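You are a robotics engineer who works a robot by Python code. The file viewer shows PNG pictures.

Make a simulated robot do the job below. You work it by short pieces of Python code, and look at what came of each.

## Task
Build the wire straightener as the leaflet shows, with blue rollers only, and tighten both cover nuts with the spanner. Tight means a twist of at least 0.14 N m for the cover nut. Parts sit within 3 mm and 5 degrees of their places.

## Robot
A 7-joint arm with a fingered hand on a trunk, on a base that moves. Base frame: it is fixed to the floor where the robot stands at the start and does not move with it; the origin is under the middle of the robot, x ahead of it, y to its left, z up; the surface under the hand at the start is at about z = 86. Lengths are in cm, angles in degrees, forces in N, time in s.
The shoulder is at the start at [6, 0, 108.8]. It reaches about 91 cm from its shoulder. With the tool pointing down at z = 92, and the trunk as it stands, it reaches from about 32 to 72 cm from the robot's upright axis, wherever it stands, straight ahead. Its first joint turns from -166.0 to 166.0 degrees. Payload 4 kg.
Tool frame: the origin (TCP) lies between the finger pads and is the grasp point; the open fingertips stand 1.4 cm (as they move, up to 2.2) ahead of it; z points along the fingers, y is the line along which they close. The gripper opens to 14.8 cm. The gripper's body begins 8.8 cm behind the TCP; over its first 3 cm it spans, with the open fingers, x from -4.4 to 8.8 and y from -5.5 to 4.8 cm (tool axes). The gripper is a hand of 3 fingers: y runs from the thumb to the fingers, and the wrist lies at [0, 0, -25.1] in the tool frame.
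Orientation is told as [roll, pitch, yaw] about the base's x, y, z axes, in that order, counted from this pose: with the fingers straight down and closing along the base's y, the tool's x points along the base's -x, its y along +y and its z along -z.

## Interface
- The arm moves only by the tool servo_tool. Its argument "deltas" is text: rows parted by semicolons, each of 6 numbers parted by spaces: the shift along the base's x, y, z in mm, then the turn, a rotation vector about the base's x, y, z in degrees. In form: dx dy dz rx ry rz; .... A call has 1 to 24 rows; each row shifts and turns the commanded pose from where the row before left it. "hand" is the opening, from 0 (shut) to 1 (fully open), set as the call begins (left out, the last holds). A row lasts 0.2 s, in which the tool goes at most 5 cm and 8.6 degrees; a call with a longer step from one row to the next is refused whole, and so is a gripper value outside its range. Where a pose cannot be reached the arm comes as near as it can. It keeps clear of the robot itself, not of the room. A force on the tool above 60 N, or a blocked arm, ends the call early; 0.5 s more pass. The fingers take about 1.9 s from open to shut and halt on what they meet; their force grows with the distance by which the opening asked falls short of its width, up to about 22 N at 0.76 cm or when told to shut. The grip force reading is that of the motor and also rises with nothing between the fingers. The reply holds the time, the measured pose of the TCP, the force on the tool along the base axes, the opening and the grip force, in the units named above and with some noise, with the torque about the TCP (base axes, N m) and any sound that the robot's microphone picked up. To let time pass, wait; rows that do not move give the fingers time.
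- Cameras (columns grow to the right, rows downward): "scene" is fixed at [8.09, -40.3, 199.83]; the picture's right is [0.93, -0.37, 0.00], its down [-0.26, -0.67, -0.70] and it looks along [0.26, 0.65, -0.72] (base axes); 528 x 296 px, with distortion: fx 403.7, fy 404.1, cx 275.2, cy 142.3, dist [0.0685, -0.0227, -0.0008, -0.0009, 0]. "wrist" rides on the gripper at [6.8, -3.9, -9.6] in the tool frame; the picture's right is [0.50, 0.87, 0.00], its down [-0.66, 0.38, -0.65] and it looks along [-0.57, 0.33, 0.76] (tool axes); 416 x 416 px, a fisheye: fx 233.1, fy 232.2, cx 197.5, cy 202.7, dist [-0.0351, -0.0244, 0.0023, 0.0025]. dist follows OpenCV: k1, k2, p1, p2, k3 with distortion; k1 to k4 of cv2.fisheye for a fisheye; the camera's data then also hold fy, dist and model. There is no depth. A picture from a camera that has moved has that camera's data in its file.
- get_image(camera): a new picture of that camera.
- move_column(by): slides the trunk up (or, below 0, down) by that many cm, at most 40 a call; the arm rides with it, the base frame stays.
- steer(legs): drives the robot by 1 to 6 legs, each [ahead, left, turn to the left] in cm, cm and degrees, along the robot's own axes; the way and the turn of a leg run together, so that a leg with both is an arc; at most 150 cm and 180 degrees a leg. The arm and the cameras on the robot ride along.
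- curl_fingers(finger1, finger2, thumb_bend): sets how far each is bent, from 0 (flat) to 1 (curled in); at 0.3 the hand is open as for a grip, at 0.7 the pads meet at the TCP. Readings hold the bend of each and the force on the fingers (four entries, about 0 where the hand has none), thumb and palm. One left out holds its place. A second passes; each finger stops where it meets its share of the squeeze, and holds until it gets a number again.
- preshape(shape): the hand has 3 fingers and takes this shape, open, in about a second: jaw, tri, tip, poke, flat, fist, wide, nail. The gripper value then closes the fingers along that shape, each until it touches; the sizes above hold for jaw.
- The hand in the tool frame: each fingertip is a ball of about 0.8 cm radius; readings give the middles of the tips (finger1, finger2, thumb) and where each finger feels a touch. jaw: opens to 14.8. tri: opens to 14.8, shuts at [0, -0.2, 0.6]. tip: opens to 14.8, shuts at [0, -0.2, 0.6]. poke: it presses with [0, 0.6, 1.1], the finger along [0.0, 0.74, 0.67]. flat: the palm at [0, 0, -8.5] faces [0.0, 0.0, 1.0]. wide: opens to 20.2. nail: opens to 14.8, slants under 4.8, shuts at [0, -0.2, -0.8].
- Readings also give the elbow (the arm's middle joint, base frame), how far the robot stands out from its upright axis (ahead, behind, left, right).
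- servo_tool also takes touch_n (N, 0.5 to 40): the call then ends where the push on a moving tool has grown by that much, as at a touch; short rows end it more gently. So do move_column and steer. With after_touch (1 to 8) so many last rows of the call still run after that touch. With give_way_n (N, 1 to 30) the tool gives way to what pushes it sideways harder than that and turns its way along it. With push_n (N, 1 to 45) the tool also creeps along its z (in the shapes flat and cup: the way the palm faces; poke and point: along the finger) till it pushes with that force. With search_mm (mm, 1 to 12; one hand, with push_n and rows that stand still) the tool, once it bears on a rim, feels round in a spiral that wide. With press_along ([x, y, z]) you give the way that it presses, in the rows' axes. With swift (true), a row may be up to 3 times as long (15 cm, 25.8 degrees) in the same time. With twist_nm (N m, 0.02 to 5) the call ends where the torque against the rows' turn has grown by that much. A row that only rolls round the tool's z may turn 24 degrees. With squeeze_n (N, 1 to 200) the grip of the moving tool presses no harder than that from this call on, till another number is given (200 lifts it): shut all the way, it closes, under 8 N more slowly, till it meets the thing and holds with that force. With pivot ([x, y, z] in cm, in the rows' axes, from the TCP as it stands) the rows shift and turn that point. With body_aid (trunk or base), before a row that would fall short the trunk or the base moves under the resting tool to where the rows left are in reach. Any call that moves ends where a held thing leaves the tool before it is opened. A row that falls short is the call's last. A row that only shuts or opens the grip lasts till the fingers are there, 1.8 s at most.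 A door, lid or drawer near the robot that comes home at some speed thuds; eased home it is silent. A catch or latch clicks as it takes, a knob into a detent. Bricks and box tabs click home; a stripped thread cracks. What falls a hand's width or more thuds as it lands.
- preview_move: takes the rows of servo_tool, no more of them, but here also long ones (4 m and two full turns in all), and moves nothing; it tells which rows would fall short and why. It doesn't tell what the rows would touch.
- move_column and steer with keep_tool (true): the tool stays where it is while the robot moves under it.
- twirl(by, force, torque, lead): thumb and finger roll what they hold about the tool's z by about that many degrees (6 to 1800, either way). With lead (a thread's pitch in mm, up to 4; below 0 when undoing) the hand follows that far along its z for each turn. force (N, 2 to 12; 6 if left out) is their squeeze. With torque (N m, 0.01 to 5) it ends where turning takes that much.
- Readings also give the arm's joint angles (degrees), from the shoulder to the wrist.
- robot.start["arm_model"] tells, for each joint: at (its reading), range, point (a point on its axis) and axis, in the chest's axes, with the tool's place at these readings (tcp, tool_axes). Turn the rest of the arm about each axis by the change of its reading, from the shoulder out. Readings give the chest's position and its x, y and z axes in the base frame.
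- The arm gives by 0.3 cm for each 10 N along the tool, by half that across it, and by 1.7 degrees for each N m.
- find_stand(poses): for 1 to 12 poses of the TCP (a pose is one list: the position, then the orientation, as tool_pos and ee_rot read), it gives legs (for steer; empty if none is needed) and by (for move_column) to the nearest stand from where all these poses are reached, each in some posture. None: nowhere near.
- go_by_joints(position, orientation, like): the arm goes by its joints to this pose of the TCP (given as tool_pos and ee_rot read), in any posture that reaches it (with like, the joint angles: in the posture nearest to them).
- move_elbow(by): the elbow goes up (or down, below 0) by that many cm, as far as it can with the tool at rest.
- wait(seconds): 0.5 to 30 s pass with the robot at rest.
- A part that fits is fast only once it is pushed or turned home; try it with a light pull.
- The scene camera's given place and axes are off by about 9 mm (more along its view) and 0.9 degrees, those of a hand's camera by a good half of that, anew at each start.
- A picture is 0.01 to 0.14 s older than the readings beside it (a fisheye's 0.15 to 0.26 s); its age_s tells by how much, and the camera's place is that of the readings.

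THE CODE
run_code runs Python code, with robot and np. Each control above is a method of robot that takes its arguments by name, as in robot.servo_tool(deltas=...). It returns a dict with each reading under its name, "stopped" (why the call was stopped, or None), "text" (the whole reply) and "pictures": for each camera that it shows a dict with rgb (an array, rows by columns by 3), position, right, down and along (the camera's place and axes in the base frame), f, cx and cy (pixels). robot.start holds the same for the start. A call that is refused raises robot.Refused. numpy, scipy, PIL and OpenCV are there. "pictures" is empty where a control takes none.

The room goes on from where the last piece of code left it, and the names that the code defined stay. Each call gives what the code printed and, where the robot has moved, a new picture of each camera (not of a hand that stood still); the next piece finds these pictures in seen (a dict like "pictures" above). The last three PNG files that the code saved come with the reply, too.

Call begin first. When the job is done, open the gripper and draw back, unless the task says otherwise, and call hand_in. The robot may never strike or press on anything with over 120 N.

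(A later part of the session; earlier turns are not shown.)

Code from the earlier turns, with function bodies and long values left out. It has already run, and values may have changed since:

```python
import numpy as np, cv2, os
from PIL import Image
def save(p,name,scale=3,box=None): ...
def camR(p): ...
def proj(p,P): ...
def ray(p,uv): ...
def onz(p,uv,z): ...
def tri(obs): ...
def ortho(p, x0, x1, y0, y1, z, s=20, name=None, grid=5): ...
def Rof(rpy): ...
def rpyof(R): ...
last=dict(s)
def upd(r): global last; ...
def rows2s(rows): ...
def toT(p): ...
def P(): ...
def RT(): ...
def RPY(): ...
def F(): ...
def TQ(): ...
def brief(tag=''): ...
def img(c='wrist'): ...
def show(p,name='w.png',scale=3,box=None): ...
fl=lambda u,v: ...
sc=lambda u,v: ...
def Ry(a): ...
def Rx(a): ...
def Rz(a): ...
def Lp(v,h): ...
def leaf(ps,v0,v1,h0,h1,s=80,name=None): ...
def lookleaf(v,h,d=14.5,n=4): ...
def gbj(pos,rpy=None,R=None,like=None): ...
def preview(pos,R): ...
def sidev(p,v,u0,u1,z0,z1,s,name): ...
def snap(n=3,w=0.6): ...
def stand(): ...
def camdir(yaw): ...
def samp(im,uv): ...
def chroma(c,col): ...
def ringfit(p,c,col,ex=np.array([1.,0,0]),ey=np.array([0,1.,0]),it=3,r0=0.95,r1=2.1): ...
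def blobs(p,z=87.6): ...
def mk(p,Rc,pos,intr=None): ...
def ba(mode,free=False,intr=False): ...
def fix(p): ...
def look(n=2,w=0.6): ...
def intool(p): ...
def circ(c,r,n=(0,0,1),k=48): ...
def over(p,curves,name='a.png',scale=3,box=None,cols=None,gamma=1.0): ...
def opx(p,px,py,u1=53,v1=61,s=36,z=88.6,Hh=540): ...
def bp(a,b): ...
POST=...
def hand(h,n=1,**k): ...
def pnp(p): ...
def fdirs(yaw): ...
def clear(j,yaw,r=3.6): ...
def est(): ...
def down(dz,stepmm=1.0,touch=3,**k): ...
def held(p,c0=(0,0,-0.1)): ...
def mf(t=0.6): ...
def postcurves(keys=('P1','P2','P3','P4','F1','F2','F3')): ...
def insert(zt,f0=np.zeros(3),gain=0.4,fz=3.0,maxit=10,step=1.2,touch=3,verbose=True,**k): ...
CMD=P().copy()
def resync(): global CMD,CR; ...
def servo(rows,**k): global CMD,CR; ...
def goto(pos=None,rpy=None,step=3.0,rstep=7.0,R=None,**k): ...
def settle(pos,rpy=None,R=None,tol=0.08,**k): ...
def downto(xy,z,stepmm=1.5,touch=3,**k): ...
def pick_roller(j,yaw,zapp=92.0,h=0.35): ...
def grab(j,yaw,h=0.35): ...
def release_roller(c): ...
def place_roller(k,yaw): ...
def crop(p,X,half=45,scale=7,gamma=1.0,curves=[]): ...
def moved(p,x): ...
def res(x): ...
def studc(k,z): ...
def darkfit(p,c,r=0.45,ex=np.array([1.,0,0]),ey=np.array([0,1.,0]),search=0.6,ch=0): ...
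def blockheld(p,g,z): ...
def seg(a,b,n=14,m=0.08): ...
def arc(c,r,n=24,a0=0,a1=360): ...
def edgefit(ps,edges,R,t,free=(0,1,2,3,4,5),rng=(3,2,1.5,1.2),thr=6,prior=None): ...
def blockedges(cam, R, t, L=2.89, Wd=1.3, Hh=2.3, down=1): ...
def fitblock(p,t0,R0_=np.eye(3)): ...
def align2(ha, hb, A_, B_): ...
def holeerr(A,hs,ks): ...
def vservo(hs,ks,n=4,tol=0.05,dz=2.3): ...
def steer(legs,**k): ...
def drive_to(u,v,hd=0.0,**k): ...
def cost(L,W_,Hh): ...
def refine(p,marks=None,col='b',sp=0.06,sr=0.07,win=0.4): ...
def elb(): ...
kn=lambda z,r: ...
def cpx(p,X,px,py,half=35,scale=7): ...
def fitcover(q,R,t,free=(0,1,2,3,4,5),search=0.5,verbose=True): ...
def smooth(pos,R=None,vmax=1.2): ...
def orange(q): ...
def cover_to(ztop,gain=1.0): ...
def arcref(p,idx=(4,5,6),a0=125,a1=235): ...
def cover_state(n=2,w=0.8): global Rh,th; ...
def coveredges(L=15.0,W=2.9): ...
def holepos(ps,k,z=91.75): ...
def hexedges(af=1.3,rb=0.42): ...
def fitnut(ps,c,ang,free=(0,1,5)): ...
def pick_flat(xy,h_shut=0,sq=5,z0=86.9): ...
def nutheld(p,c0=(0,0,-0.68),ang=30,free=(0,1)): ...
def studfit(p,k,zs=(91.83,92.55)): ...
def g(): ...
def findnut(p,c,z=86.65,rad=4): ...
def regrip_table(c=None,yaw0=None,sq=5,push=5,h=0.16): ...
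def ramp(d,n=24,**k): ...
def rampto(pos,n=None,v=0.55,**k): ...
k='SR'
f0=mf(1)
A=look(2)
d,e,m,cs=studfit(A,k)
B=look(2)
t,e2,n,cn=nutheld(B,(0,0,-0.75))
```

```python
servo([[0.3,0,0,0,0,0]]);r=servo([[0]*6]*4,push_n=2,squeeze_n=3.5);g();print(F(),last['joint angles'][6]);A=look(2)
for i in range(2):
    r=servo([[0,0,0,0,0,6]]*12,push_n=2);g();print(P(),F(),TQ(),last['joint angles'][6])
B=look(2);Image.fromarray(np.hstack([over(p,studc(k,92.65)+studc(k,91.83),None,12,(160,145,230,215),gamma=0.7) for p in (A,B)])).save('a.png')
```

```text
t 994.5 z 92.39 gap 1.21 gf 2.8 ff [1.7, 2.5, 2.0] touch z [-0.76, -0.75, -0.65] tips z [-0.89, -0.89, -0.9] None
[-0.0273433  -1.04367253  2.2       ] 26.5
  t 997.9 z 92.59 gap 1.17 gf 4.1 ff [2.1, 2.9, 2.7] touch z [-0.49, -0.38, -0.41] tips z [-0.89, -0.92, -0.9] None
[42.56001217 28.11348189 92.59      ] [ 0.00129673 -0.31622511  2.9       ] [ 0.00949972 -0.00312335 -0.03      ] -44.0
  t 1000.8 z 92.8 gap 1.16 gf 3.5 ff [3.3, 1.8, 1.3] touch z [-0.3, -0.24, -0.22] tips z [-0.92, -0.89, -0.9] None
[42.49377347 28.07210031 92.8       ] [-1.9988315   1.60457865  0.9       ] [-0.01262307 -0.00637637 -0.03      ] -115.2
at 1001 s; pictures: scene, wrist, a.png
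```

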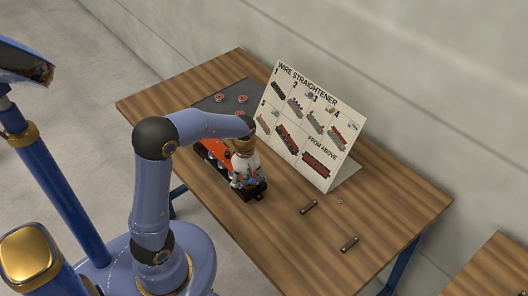

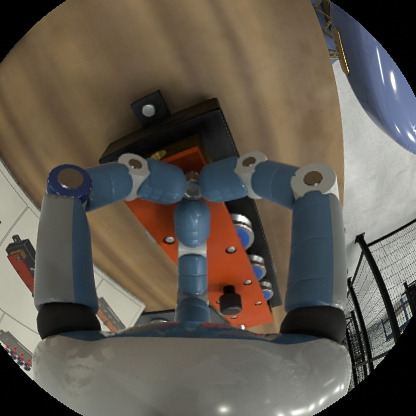

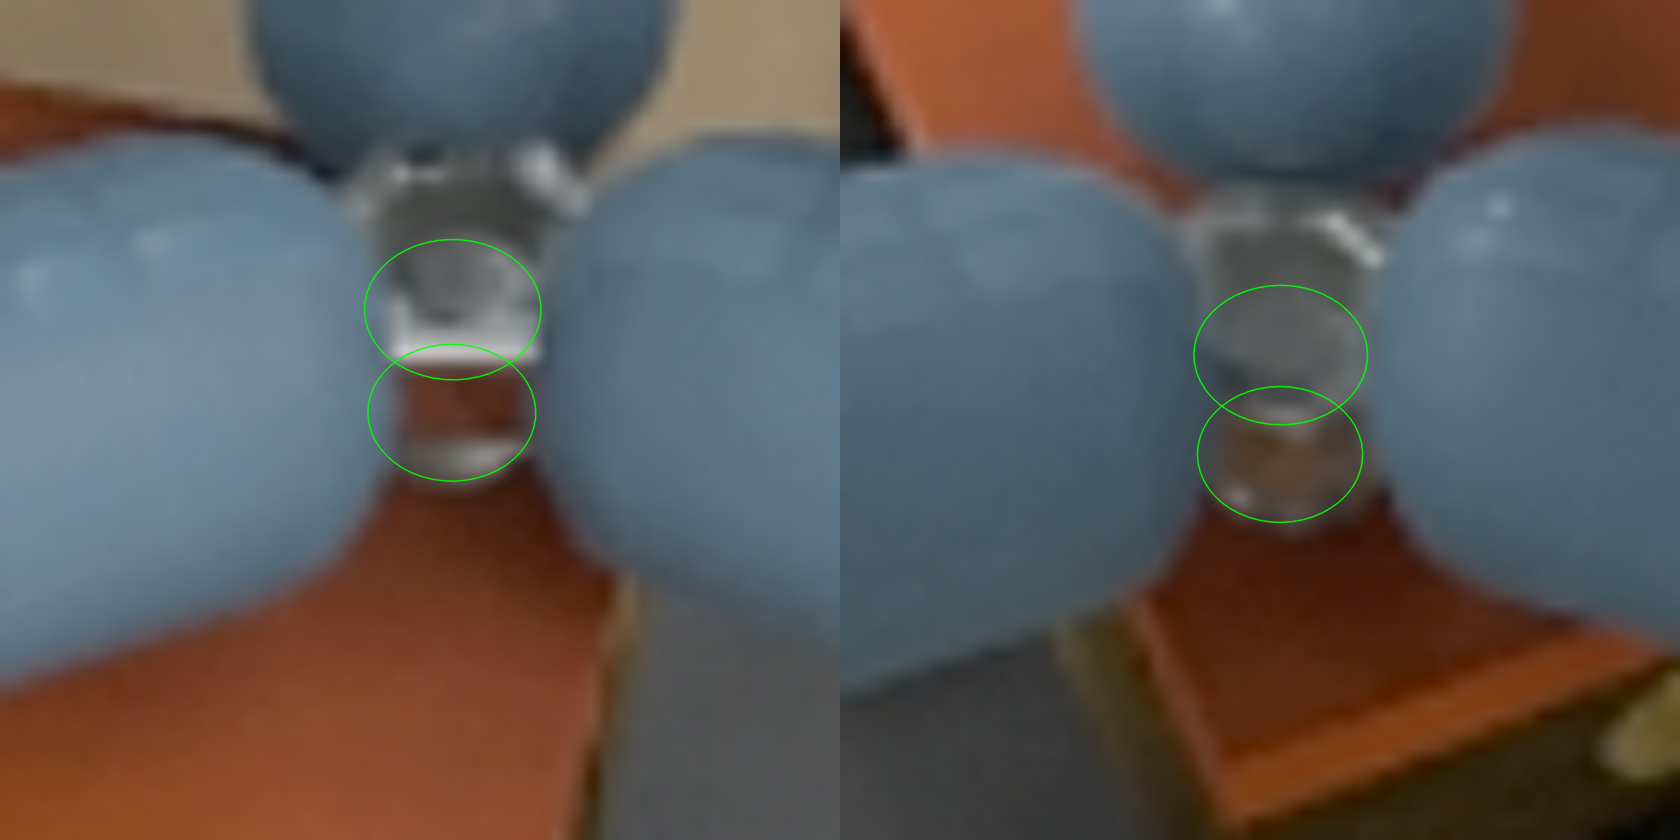

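```python
f=mf(0.6);print(f)
servo([[np.clip(f[0]*0.3,-.6,.6)/5,np.clip(f[1]*0.3,-.6,.6)/5,-1.0,0,0,0]]*5,squeeze_n=3);g();print(P(),mf(0.6))
for i in range(4):
    r=servo([[0,0,-0.03,0,0,-5.6]]*12,twist_nm=0.1);g();f=mf(0.6);print(P(),f,TQ(),last['joint angles'][6])
    if r['stopped']:break
    if np.linalg.norm(f[:2])>1.2: servo([[f[0]*0.3,f[1]*0.3,0,0,0,0]])
B=look(2);over(B,studc(k,92.65)+studc(k,91.83),'a.png',12,(160,145,230,215),gamma=0.7);
```

```text
[-2.07509981  0.92437049  1.28      ]
  t 1003.2 z 92.52 gap 1.3 gf 2.8 ff [7.5, 3.9, 5.7] touch z [-0.41, -0.5, -0.37] tips z [-0.92, -0.98, -0.9] None
[42.44328119 28.04659483 92.52      ] [-1.65830156 -0.46533424 10.76      ]
  t 1006.6 z 92.24 gap 1.2 gf 2.9 ff [2.7, 2.5, 2.4] touch z [-0.87, -0.79, -0.78] tips z [-0.85, -0.93, -0.9] None
[42.51602594 28.04373082 92.23      ] [-0.09889859  0.21146884  3.81      ] [-0.0474986   0.01561675  0.01      ] -49.4
  t 1009.9 z 92.13 gap 1.19 gf 2.8 ff [1.6, 2.7, 3.8] touch z [-0.81, -0.81, -0.78] tips z [-0.93, -0.93, -0.9] None
[42.44627487 28.08771706 92.13      ] [-1.33818626 -1.41271283  3.11      ] [0.01262307 0.00637637 0.        ] 17.3
  t 1013.6 z 92.09 gap 1.15 gf 3.0 ff [2.5, 2.3, 2.8] touch z [-0.79, -0.88, -0.91] tips z [-0.93, -0.92, -0.92] None
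[42.40827599 28.10021046 92.13      ] [ 0.41161133 -0.12480429  2.52      ] [ 0.01587609 -0.01574642 -0.02      ] 83.0
  t 1016.9 z 92.13 gap 1.15 gf 3.0 ff [2.3, 1.8, 2.0] touch z [-0.75, -0.81, -0.77] tips z [-0.83, -0.85, -0.86] None
[42.41152901 28.07808767 92.13      ] [ 0.20572963 -0.81503087  1.2       ] [ 0.01899944 -0.0062467  -0.01      ] 148.2
at 1018 s; pictures: scene, wrist, a.png
```

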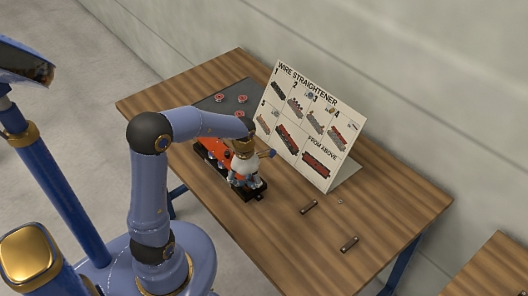

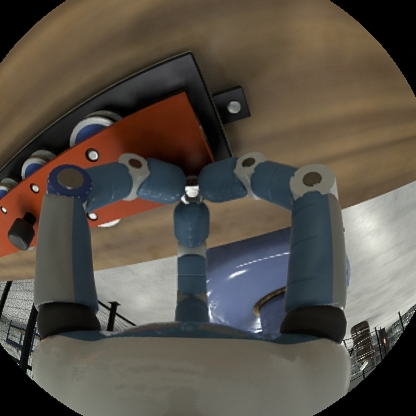

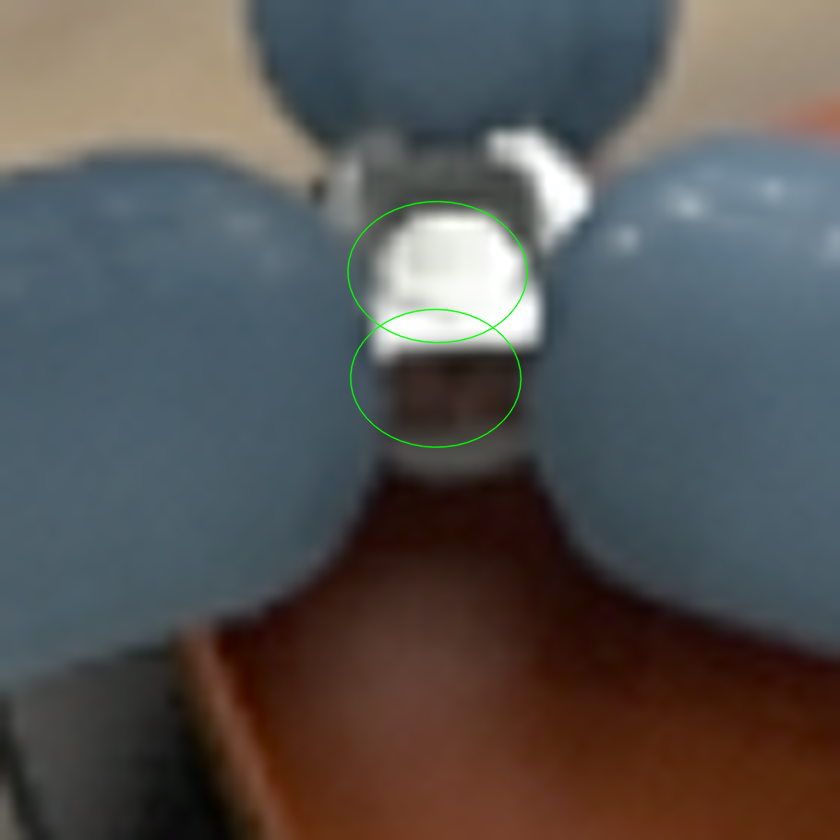

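```python
import inspect
print(brief() if callable(brief) else None)
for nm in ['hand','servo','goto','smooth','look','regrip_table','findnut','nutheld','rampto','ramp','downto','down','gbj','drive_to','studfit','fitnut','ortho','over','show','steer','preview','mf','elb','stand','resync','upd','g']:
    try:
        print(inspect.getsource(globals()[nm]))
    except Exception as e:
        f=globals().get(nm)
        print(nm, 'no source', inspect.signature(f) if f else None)
print(last.keys())
print(last['text'])
```

```text
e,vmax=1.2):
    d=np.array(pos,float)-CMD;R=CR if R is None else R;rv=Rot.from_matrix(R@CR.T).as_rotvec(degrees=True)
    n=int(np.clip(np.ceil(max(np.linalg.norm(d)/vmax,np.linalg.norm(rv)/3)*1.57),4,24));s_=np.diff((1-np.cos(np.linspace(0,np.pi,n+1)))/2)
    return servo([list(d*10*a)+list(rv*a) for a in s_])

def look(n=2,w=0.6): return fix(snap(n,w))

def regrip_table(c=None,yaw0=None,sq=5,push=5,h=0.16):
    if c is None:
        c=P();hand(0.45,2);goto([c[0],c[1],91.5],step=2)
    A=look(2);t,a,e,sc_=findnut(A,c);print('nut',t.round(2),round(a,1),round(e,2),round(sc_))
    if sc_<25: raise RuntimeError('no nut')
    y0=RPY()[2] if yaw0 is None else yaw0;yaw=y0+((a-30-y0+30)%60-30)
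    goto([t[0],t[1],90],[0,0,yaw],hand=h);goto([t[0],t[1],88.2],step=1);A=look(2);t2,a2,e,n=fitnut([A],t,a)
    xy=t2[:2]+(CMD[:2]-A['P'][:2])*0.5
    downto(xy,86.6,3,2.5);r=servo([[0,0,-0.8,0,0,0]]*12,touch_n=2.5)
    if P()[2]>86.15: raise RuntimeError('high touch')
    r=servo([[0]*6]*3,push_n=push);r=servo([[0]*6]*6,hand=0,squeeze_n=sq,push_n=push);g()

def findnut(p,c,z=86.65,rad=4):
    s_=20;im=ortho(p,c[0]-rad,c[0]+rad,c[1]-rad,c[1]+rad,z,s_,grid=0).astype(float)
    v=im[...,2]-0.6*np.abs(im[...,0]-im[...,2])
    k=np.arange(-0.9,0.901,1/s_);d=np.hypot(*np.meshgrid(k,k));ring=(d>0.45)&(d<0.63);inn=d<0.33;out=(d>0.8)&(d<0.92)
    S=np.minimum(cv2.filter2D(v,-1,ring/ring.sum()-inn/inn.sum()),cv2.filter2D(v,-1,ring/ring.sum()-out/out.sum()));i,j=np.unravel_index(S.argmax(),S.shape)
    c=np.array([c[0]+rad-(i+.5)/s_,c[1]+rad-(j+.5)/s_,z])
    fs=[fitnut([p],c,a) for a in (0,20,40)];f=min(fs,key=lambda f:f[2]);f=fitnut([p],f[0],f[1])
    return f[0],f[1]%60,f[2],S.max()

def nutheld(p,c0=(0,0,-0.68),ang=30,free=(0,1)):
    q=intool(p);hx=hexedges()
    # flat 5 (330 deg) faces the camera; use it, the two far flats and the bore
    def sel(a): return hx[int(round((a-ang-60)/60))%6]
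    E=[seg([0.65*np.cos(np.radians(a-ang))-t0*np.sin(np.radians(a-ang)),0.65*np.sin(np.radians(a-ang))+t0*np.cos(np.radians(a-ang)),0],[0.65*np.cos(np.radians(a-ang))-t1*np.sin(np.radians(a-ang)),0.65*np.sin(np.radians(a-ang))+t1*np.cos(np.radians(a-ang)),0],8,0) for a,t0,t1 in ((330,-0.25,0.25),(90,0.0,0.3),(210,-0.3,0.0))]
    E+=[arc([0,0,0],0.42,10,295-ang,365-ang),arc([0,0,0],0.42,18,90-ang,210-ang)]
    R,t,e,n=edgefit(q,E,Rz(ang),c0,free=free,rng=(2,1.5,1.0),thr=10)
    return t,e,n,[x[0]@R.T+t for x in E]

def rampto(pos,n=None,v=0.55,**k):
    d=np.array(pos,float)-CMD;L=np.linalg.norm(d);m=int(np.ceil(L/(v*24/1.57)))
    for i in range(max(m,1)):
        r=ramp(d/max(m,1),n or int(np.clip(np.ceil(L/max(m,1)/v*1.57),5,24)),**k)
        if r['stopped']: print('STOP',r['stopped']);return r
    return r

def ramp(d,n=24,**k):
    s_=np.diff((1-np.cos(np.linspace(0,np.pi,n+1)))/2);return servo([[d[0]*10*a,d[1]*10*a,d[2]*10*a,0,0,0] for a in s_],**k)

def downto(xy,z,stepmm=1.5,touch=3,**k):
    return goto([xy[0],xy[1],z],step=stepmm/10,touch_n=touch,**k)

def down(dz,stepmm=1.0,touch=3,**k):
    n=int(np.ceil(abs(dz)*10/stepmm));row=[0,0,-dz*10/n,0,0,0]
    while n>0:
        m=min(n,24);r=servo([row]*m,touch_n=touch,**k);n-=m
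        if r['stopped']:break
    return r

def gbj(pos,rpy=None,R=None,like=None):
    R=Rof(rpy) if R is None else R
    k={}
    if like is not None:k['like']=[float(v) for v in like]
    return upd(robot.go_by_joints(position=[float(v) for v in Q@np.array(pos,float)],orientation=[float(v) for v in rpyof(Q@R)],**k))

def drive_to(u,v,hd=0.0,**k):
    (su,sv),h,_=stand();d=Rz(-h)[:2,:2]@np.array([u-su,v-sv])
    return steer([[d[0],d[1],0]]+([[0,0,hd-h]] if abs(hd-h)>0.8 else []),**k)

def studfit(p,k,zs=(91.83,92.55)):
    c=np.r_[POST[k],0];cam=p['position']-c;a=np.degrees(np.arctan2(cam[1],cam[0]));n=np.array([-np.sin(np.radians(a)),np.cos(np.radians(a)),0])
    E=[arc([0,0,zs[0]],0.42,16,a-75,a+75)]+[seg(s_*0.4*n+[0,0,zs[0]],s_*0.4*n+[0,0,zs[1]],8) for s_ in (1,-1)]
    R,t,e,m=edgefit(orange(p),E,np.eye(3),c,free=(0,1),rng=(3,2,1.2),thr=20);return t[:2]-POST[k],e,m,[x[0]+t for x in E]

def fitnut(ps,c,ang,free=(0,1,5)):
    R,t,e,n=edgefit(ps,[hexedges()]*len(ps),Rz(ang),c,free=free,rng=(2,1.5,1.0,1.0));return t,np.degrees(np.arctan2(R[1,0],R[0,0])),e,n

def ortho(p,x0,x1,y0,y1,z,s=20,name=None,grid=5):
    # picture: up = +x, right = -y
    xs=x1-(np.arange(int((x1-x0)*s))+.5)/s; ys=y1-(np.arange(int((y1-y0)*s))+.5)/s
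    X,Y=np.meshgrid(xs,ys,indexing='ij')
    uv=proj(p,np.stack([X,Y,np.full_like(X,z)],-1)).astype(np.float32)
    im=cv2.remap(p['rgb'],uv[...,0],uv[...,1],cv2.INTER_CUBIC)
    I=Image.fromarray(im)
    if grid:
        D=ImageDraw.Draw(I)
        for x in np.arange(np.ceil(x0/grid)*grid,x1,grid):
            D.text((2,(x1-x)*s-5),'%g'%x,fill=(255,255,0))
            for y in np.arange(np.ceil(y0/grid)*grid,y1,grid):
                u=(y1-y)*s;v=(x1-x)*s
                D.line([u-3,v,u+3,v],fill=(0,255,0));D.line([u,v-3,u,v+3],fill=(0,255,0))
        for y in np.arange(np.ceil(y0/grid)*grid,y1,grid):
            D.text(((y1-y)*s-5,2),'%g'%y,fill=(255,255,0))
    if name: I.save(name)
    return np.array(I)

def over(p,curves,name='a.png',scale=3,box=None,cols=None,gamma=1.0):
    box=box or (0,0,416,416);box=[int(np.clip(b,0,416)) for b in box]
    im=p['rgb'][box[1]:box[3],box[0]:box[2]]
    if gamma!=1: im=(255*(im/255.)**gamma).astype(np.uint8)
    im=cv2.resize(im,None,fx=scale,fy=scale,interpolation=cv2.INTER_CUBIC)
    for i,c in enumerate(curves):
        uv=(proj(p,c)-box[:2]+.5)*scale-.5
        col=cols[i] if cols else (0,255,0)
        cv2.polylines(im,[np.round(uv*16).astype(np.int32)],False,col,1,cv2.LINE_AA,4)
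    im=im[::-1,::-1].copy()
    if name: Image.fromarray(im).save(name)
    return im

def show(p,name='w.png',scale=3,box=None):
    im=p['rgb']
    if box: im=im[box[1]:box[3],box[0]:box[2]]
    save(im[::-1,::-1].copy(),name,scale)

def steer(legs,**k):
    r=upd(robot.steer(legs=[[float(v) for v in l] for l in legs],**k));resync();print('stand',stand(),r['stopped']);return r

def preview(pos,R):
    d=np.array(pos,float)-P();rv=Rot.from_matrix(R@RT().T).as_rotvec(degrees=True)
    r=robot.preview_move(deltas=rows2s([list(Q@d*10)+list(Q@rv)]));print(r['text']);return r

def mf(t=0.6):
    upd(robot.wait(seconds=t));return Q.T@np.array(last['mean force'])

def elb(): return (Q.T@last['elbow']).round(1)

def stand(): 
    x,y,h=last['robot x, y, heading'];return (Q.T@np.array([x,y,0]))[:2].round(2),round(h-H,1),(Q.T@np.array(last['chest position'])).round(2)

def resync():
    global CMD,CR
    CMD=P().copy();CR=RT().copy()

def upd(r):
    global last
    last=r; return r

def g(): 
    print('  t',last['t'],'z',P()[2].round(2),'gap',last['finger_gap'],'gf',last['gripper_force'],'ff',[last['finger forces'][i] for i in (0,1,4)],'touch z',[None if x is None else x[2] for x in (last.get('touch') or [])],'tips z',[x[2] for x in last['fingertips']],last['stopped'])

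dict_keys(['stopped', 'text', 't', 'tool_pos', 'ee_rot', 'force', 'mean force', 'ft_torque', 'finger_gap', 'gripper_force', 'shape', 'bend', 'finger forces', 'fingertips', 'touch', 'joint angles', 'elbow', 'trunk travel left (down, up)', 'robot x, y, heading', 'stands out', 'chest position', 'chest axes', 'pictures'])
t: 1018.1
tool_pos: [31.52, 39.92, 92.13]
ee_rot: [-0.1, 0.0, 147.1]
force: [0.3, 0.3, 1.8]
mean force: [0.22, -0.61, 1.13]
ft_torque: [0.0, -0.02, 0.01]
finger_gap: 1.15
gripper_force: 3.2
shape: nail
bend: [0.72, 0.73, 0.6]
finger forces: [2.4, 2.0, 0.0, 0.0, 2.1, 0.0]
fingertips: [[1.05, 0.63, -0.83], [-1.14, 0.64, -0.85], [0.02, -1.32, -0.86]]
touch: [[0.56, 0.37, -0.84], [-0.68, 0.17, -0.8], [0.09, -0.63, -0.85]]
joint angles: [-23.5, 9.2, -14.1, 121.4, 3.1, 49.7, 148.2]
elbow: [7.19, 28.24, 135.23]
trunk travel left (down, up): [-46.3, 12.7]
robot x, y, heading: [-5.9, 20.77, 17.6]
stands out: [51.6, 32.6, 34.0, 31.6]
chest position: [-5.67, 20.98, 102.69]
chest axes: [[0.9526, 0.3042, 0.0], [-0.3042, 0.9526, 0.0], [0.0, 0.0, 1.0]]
at 1018 s; pictures: none, as the robot has not moved
```

```python
A=look(2);show(A,'a.png',3)
```

```text
at 1019 s; pictures: scene, wrist, a.png
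```

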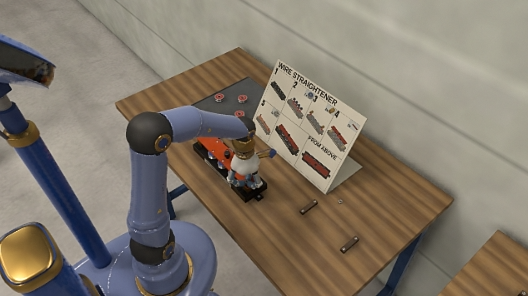

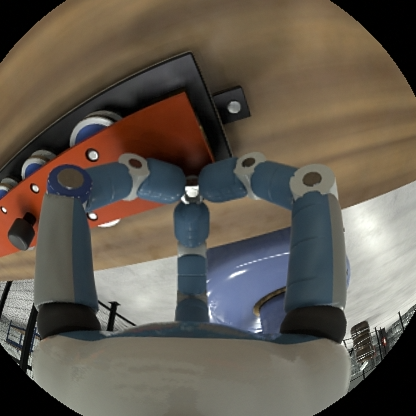

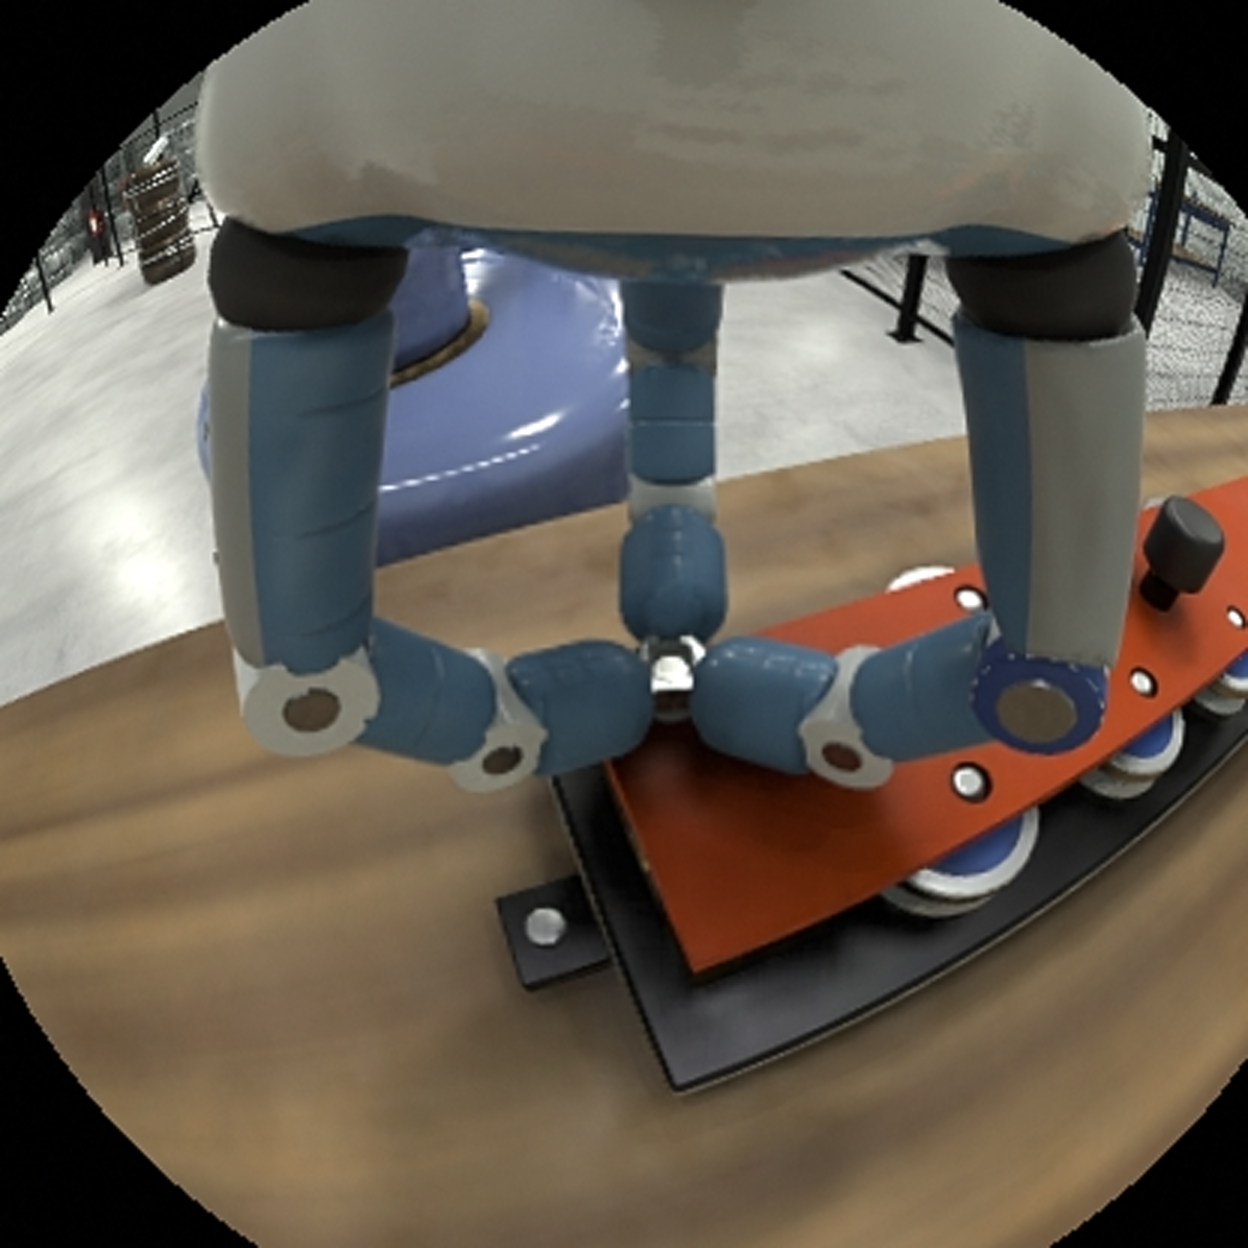

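```python
resync()
hand(0.2,3);g()
goto([CMD[0],CMD[1],93.2],step=0.4);hand(0.4,2);g()
A=look(2)
c=np.r_[POST['SR'],92.9]
uv=proj(A,c);box=(int(uv[0]-40),int(uv[1]-40),int(uv[0]+40),int(uv[1]+40))
over(A,[circ([*POST['SR'],91.83],0.42)],'a.png',10,box)
brief()
```

```text
t 1020.4 z 92.09 gap 2.92 gf 0.0 ff [0.1, 0.0, 0.0] touch z [] tips z [-0.89, -0.8, -0.9] None
  t 1022.8 z 93.21 gap 5.92 gf 0.0 ff [0.0, 0.0, 0.0] touch z [] tips z [-0.22, -0.17, -0.17] None
 t 1023.4 P [42.55 28.12 93.21] rpy [ -0.1   0.  128.9] F [ 0.1  0.3 -1. ] T [ 0.   -0.02  0.02] gap 5.93 gf 0.1 stop None
at 1023 s; pictures: scene, wrist, a.png
```

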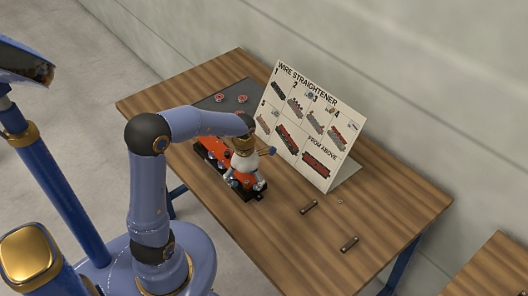

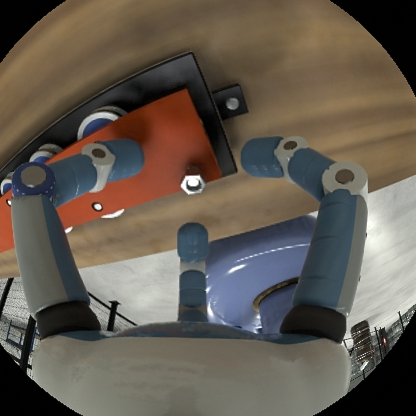

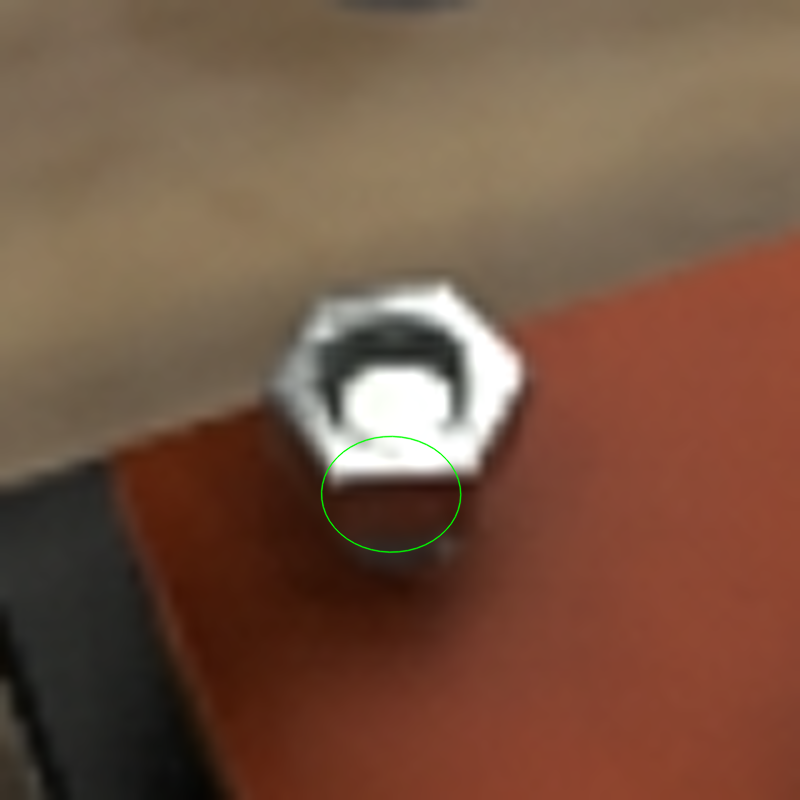

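```python
def spin(deg,step=20):
    n=int(np.ceil(abs(deg)/step));return servo([[0,0,0,0,0,deg/n]]*n)
goto([*POST['SR'],93.6],[0,0,128.9])
V=[look(2)]
for i in range(3):
    spin(90,15);goto([*POST['SR'],93.6],[0,0,RPY()[2]]);V.append(look(2));brief();print(last['joint angles'])
best=None
for a in (0,15,30,45):
    for z in (92.8,93.0):
        t,an,e,n=fitnut(V,np.r_[POST['SR'],z],a,free=(0,1,2,5));print(a,z,t.round(2),round(an,1),round(e,2),n)
        if best is None or e<best[2]: best=(t,an,e)
def nutview(V,t,an,name='a.png',w=32,sc=6):
    ims=[]
    for A in V:
        uv=proj(A,t);box=(int(uv[0]-w),int(uv[1]-w),int(uv[0]-w)+2*w,int(uv[1]-w)+2*w)
        ims.append(over(A,[x[0]@Rz(an).T+t for x in hexedges()],None,sc,box))
    Image.fromarray(np.hstack(ims)).save(name)
nutview(V,best[0],best[1])
```

```text
t 1027.0 P [42.53 28.02 93.64] rpy [   0.3    0.1 -141.5] F [-0.8  0.2  0.7] T [-0.04 -0.01 -0.02] gap 5.93 gf 0.0 stop None
[-16.2, 7.4, -6.0, 120.4, 0.6, 51.9, 60.9]
 t 1029.5 P [42.54 27.94 93.68] rpy [  0.2  -0.2 -51.3] F [-0.1  0.4 -0.1] T [ 0.01 -0.01  0.01] gap 5.93 gf 0.1 stop None
[-8.7, 7.5, 1.9, 120.4, -0.3, 51.9, -28.2]
 t 1032.0 P [42.43 27.99 93.55] rpy [ 0.3 -0.1 38.4] F [-0.8 -0.8 -0.4] T [ 0.02 -0.02 -0.04] gap 5.93 gf 0.0 stop None
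[-1.1, 7.8, 10.0, 120.2, -1.3, 52.2, -117.3]
0 92.8 [42.44 28.08 92.83] -15.1 0.26 143
0 93.0 [42.47 28.07 93.02] -16.1 0.27 154
15 92.8 [42.46 28.08 92.87] 15.4 0.22 116
15 93.0 [42.47 28.09 92.9 ] 24.2 0.29 125
30 92.8 [42.44 28.08 92.83] 42.4 0.26 141
30 93.0 [42.47 28.07 93.03] 42.8 0.29 160
45 92.8 [42.44 28.08 92.83] 43.8 0.25 141
45 93.0 [42.47 28.07 93.04] 42.7 0.27 165
at 1032 s; pictures: scene, wrist, a.png
```

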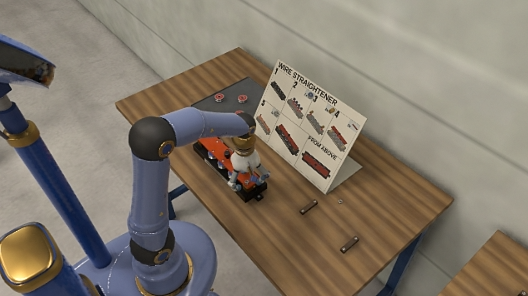

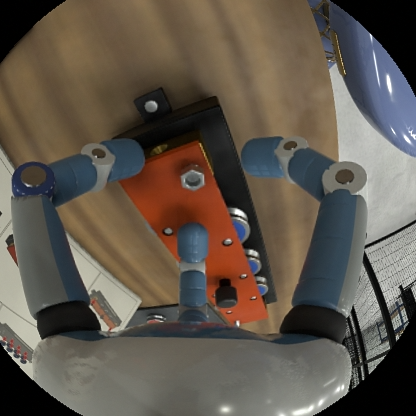

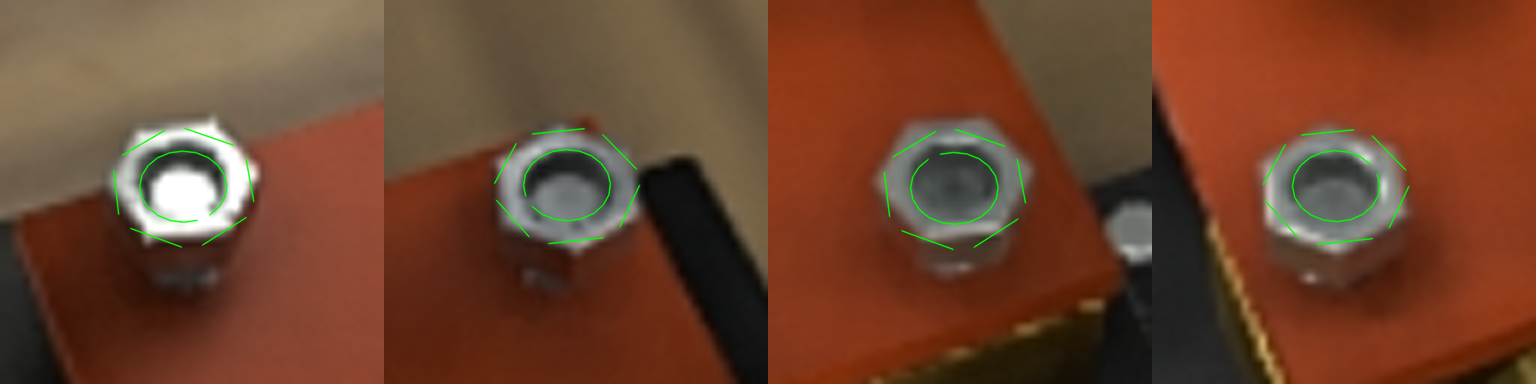

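```python
NC={'SR':np.array([42.47,28.06])}
goto([*NC['SR'],93.4],[0,0,13],hand=0.18);hand(0.18,2)
r=downto(NC['SR'],92.15,2,3);brief();g()
r=upd(robot.twirl(by=360,force=3,torque=0.04,lead=1.25));print(r['text']);resync()
A=look(2);show(A,'a.png',6,(130,130,260,260))
```

```text
t 1035.5 P [42.44 28.08 92.17] rpy [ 0.3  0.1 13. ] F [-0.1 -1.5  0.1] T [-0.04  0.03  0.  ] gap 2.55 gf 0.1 stop None
  t 1035.5 z 92.17 gap 2.55 gf 0.1 ff [0.0, 0.0, 0.1] touch z [] tips z [-0.83, -0.74, -0.8] None
t: 1055.0
tool_pos: [31.59, 39.96, 91.97]
ee_rot: [-0.3, -0.1, -149.2]
force: [0.2, 0.0, 0.6]
mean force: [-0.22, -0.26, -0.17]
ft_torque: [-0.01, -0.03, -0.03]
finger_gap: 1.54
gripper_force: 0.0
shape: nail
bend: [0.71, 0.71, 0.59]
finger forces: [0.0, 0.1, 0.0, 0.1, 0.0, 0.0]
fingertips: [[1.39, 0.8, -0.83], [-1.41, 0.75, -0.81], [0.07, -1.6, -0.78]]
joint angles: [-18.2, 9.4, -8.4, 121.5, 2.0, 49.3, 85.5]
elbow: [7.66, 27.85, 135.7]
trunk travel left (down, up): [-46.3, 12.7]
robot x, y, heading: [-5.9, 20.77, 17.6]
stands out: [49.6, 32.6, 34.0, 31.6]
chest position: [-5.67, 20.99, 102.69]
chest axes: [[0.9526, 0.3042, 0.0], [-0.3042, 0.9526, -0.0001], [0.0, 0.0001, 1.0]]
fingers rolled: 360.0
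strokes: 3
at 1056 s; pictures: scene, wrist, a.png
```

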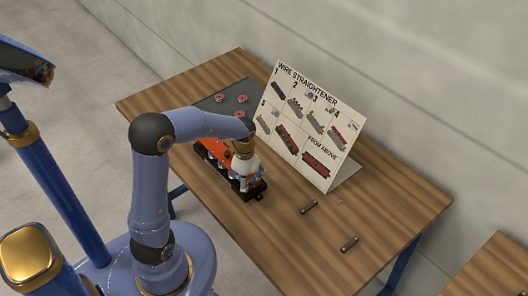

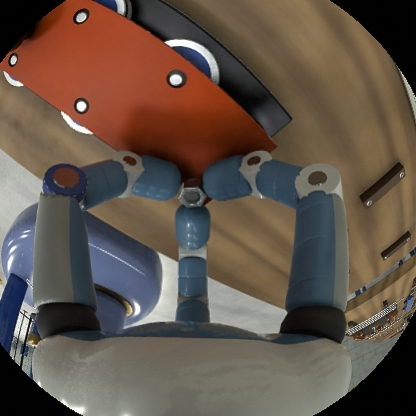

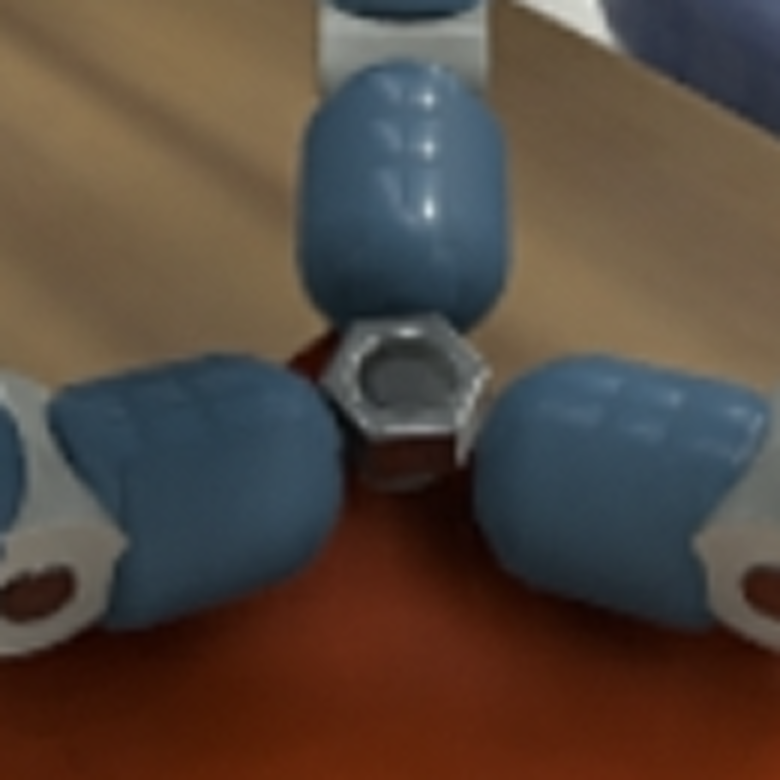

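```python
goto([*NC['SR'],92.15],step=0.2);brief()
r=upd(robot.twirl(by=720,force=3,torque=0.04,lead=1.25));print(r['text'][-200:],r['stopped']);resync();brief()
A=look(2);show(A,'a.png',6,(130,130,260,260))
```

```text
t 1056.3 P [42.43 28.06 92.11] rpy [  -0.3   -0.1 -167.4] F [0.6 0.1 0.2] T [ 0.02 -0.01  0.02] gap 1.54 gf 0.0 stop None
, 17.6]
stands out: [49.7, 32.6, 34.0, 31.6]
chest position: [-5.67, 20.99, 102.69]
chest axes: [[0.9526, 0.3042, 0.0], [-0.3042, 0.9526, -0.0001], [0.0, 0.0001, 1.0]]
fingers rolled: 720.0
strokes: 5 None
 t 1102.9 P [42.6  28.11 91.84] rpy [  -1.    -0.1 -167.8] F [-0.5  0.2 -0.2] T [-0.01  0.03  0.01] gap 1.75 gf 0.1 stop None
at 1104 s; pictures: scene, wrist, a.png
```

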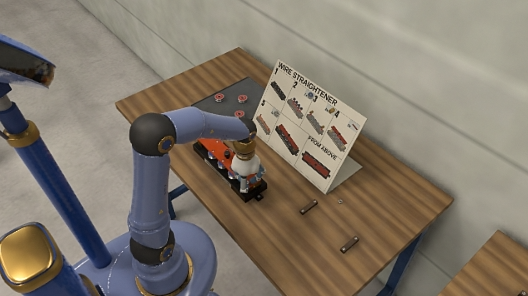

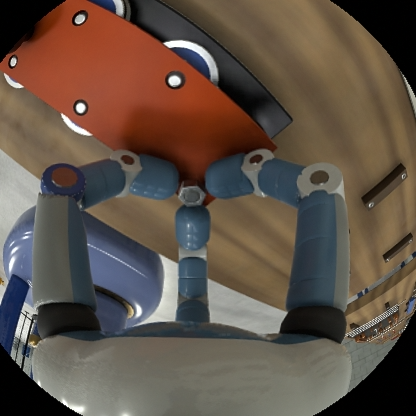

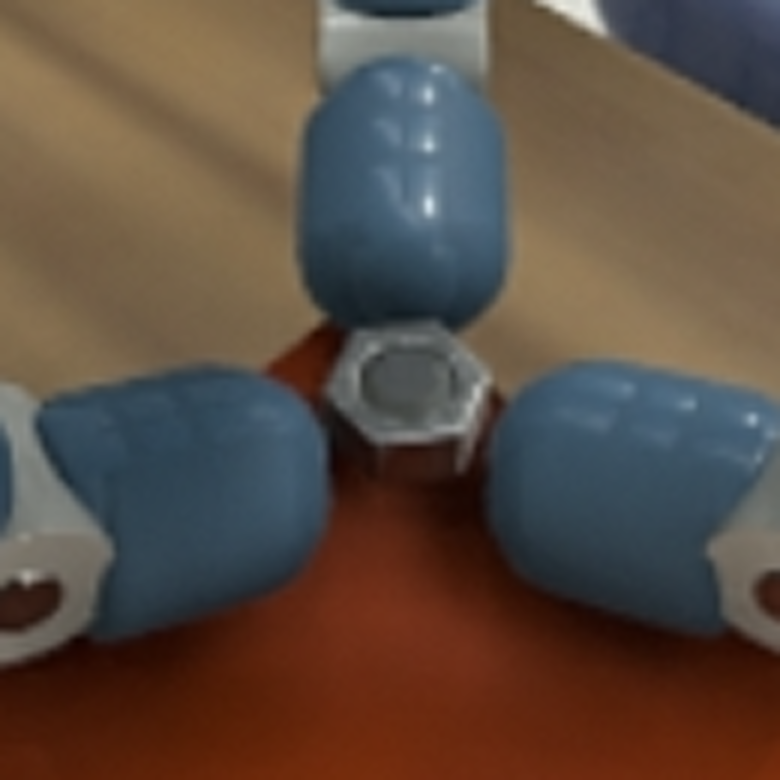

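```python
goto([*NC['SR'],92.2],[0,0,-167.5],step=0.2);goto([*NC['SR'],92.0],step=0.1);brief()
r=upd(robot.twirl(by=360,force=3,torque=0.04,lead=1.25));print(r['text'][-100:],r['stopped']);resync();brief()
A=look(2);show(A,'a.png',6,(130,130,260,260))
```

```text
t 1105.0 P [42.44 27.98 91.97] rpy [  -0.1    0.1 -167.9] F [-0.   0.9  0.3] T [0.   0.   0.02] gap 1.76 gf 0.0 stop None
9526, 0.3042, 0.0], [-0.3042, 0.9526, -0.0001], [0.0, 0.0001, 1.0]]
fingers rolled: 360.0
strokes: 3 None
 t 1131.8 P [42.5  28.02 91.94] rpy [  -0.1    0.  -167.9] F [ 0.3 -0.2  0.4] T [-0.02  0.02  0.03] gap 1.79 gf 0.1 stop None
at 1132 s; pictures: scene, wrist, a.png
```

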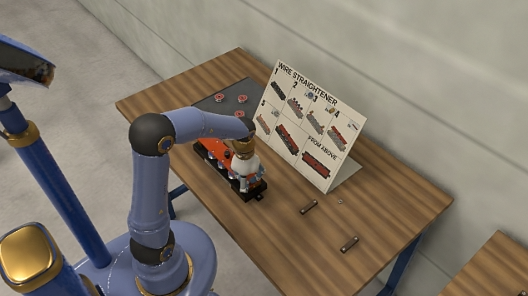

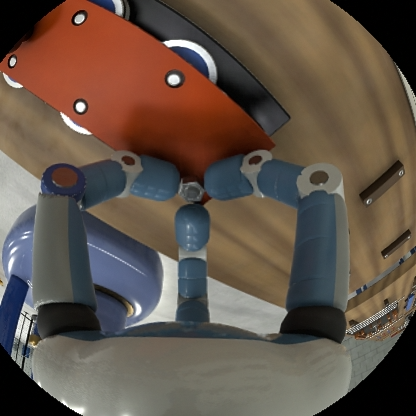

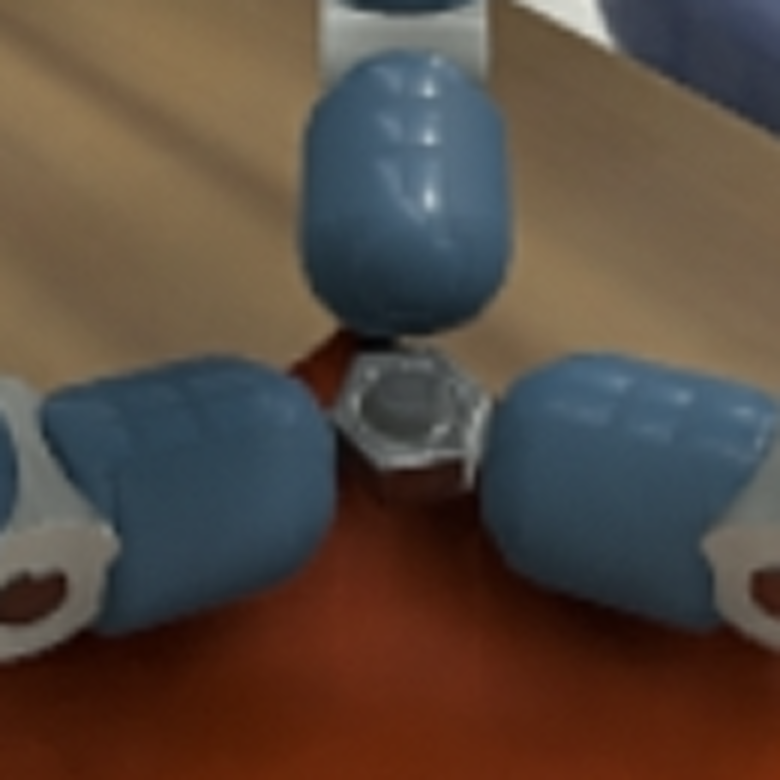

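```python
def survey(k,z=93.2,yaws=(-168,-78,12),z0=92.55):
    V=[]
    goto([*NC[k],z],step=0.5);hand(0.4,1)
    for y in yaws:
        d=(y-RPY()[2]+180)%360-180
        spin(d,15);goto([*NC[k],z],[0,0,y]);V.append(look(2))
    fs=[fitnut(V,np.r_[NC[k],z0],a,free=(0,1,2,5)) for a in range(0,60,10)]
    for f in fs: print(f[0].round(2),round(f[1]%60,1),round(f[2],2),f[3])
    b=min(fs,key=lambda f:f[2]/f[3]);nutview(V,b[0],b[1],w=26,sc=9);return V,b
V,b=survey('SR')
```

```text
[42.45 28.06 92.48] 52.0 0.25 154
[42.46 28.07 92.49] 54.3 0.25 144
[42.45 28.08 92.51] 16.5 0.3 112
[42.45 28.07 92.48] 43.0 0.33 126
[42.45 28.06 92.47] 50.8 0.24 148
[42.45 28.06 92.48] 52.2 0.26 154
at 1141 s; pictures: scene, wrist, a.png
```

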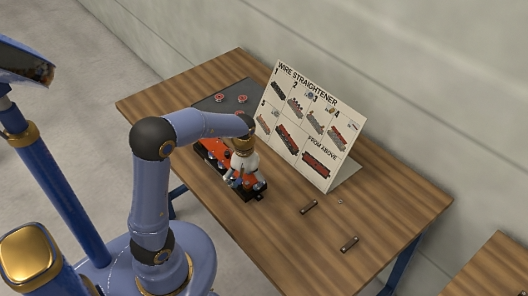

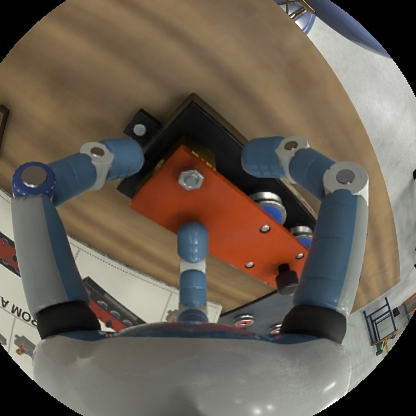

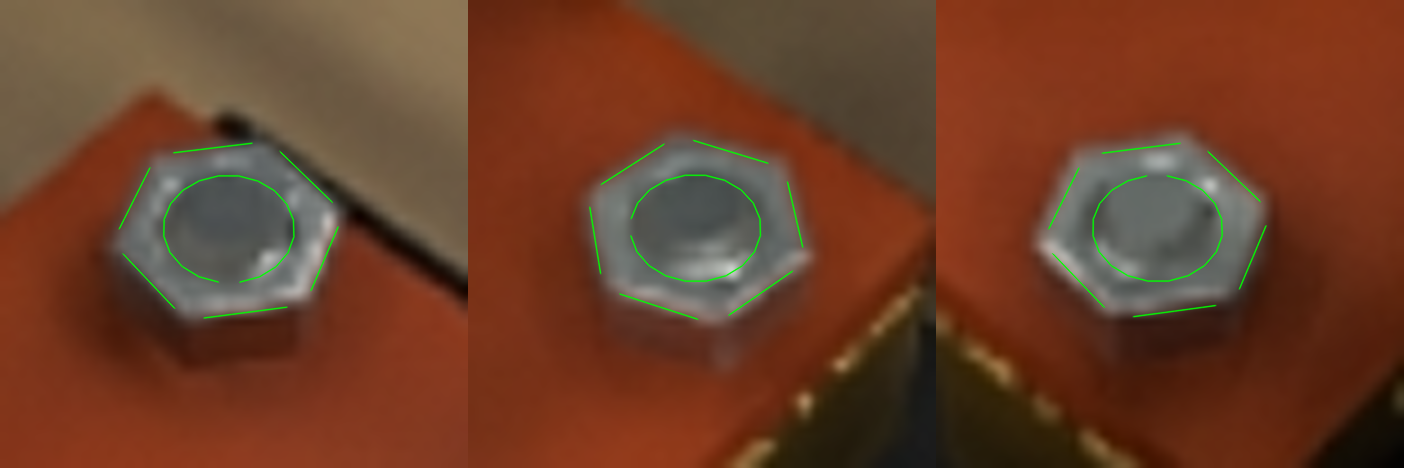

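```python
def stroke(k,yaw,deg=90,z=91.95,sq=3,seg_=30,name='a.png',tw=0.05):
    goto([*NC[k],92.9],[0,0,yaw],hand=0.17);hand(0.17,2);downto(NC[k],z,2,3)
    servo([[0]*6]*6,hand=0,squeeze_n=sq);g()
    ims=[];A=look(1,0.5);ims.append(A['rgb'][165:215,167:217][::-1,::-1]);T0=TQ()[2]
    for i in range(int(deg/seg_)):
        r=servo([[0,0,0,0,0,-5]]*int(seg_/5),twist_nm=tw);A=look(1,0.5);ims.append(A['rgb'][165:215,167:217][::-1,::-1])
        print(RPY()[2].round(1),P().round(2),'T',TQ().round(3),'gap',last['finger_gap'],[last['finger forces'][i] for i in (0,1,4)],r['stopped'])
        if r['stopped']:break
    save(np.hstack(ims).copy(),name,5)
    hand(0.17,2)
stroke('SR',22,150)
```

```text
t 1146.8 z 92.02 gap 0.97 gf 3.1 ff [1.7, 1.8, 2.3] touch z [-0.36, -0.37, -0.4] tips z [-0.92, -0.87, -0.95] None
-7.8 [42.41 28.06 92.05] T [ 0.006 -0.013  0.01 ] gap 0.97 [1.1, 1.8, 2.1] None
-37.8 [42.41 28.05 92.04] T [-0.003  0.022  0.04 ] gap 0.98 [1.4, 2.2, 2.2] None
-68.0 [42.38 28.01 92.03] T [0.006 0.019 0.02 ] gap 1.0 [2.2, 3.3, 3.3] None
-97.8 [42.38 28.01 92.04] T [ 0.013  0.006 -0.02 ] gap 0.98 [1.6, 2.1, 2.3] None
-128.0 [42.37 28.01 92.03] T [-0.019 -0.025  0.03 ] gap 0.98 [2.2, 3.2, 3.1] None
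at 1159 s; pictures: scene, wrist, a.png
```

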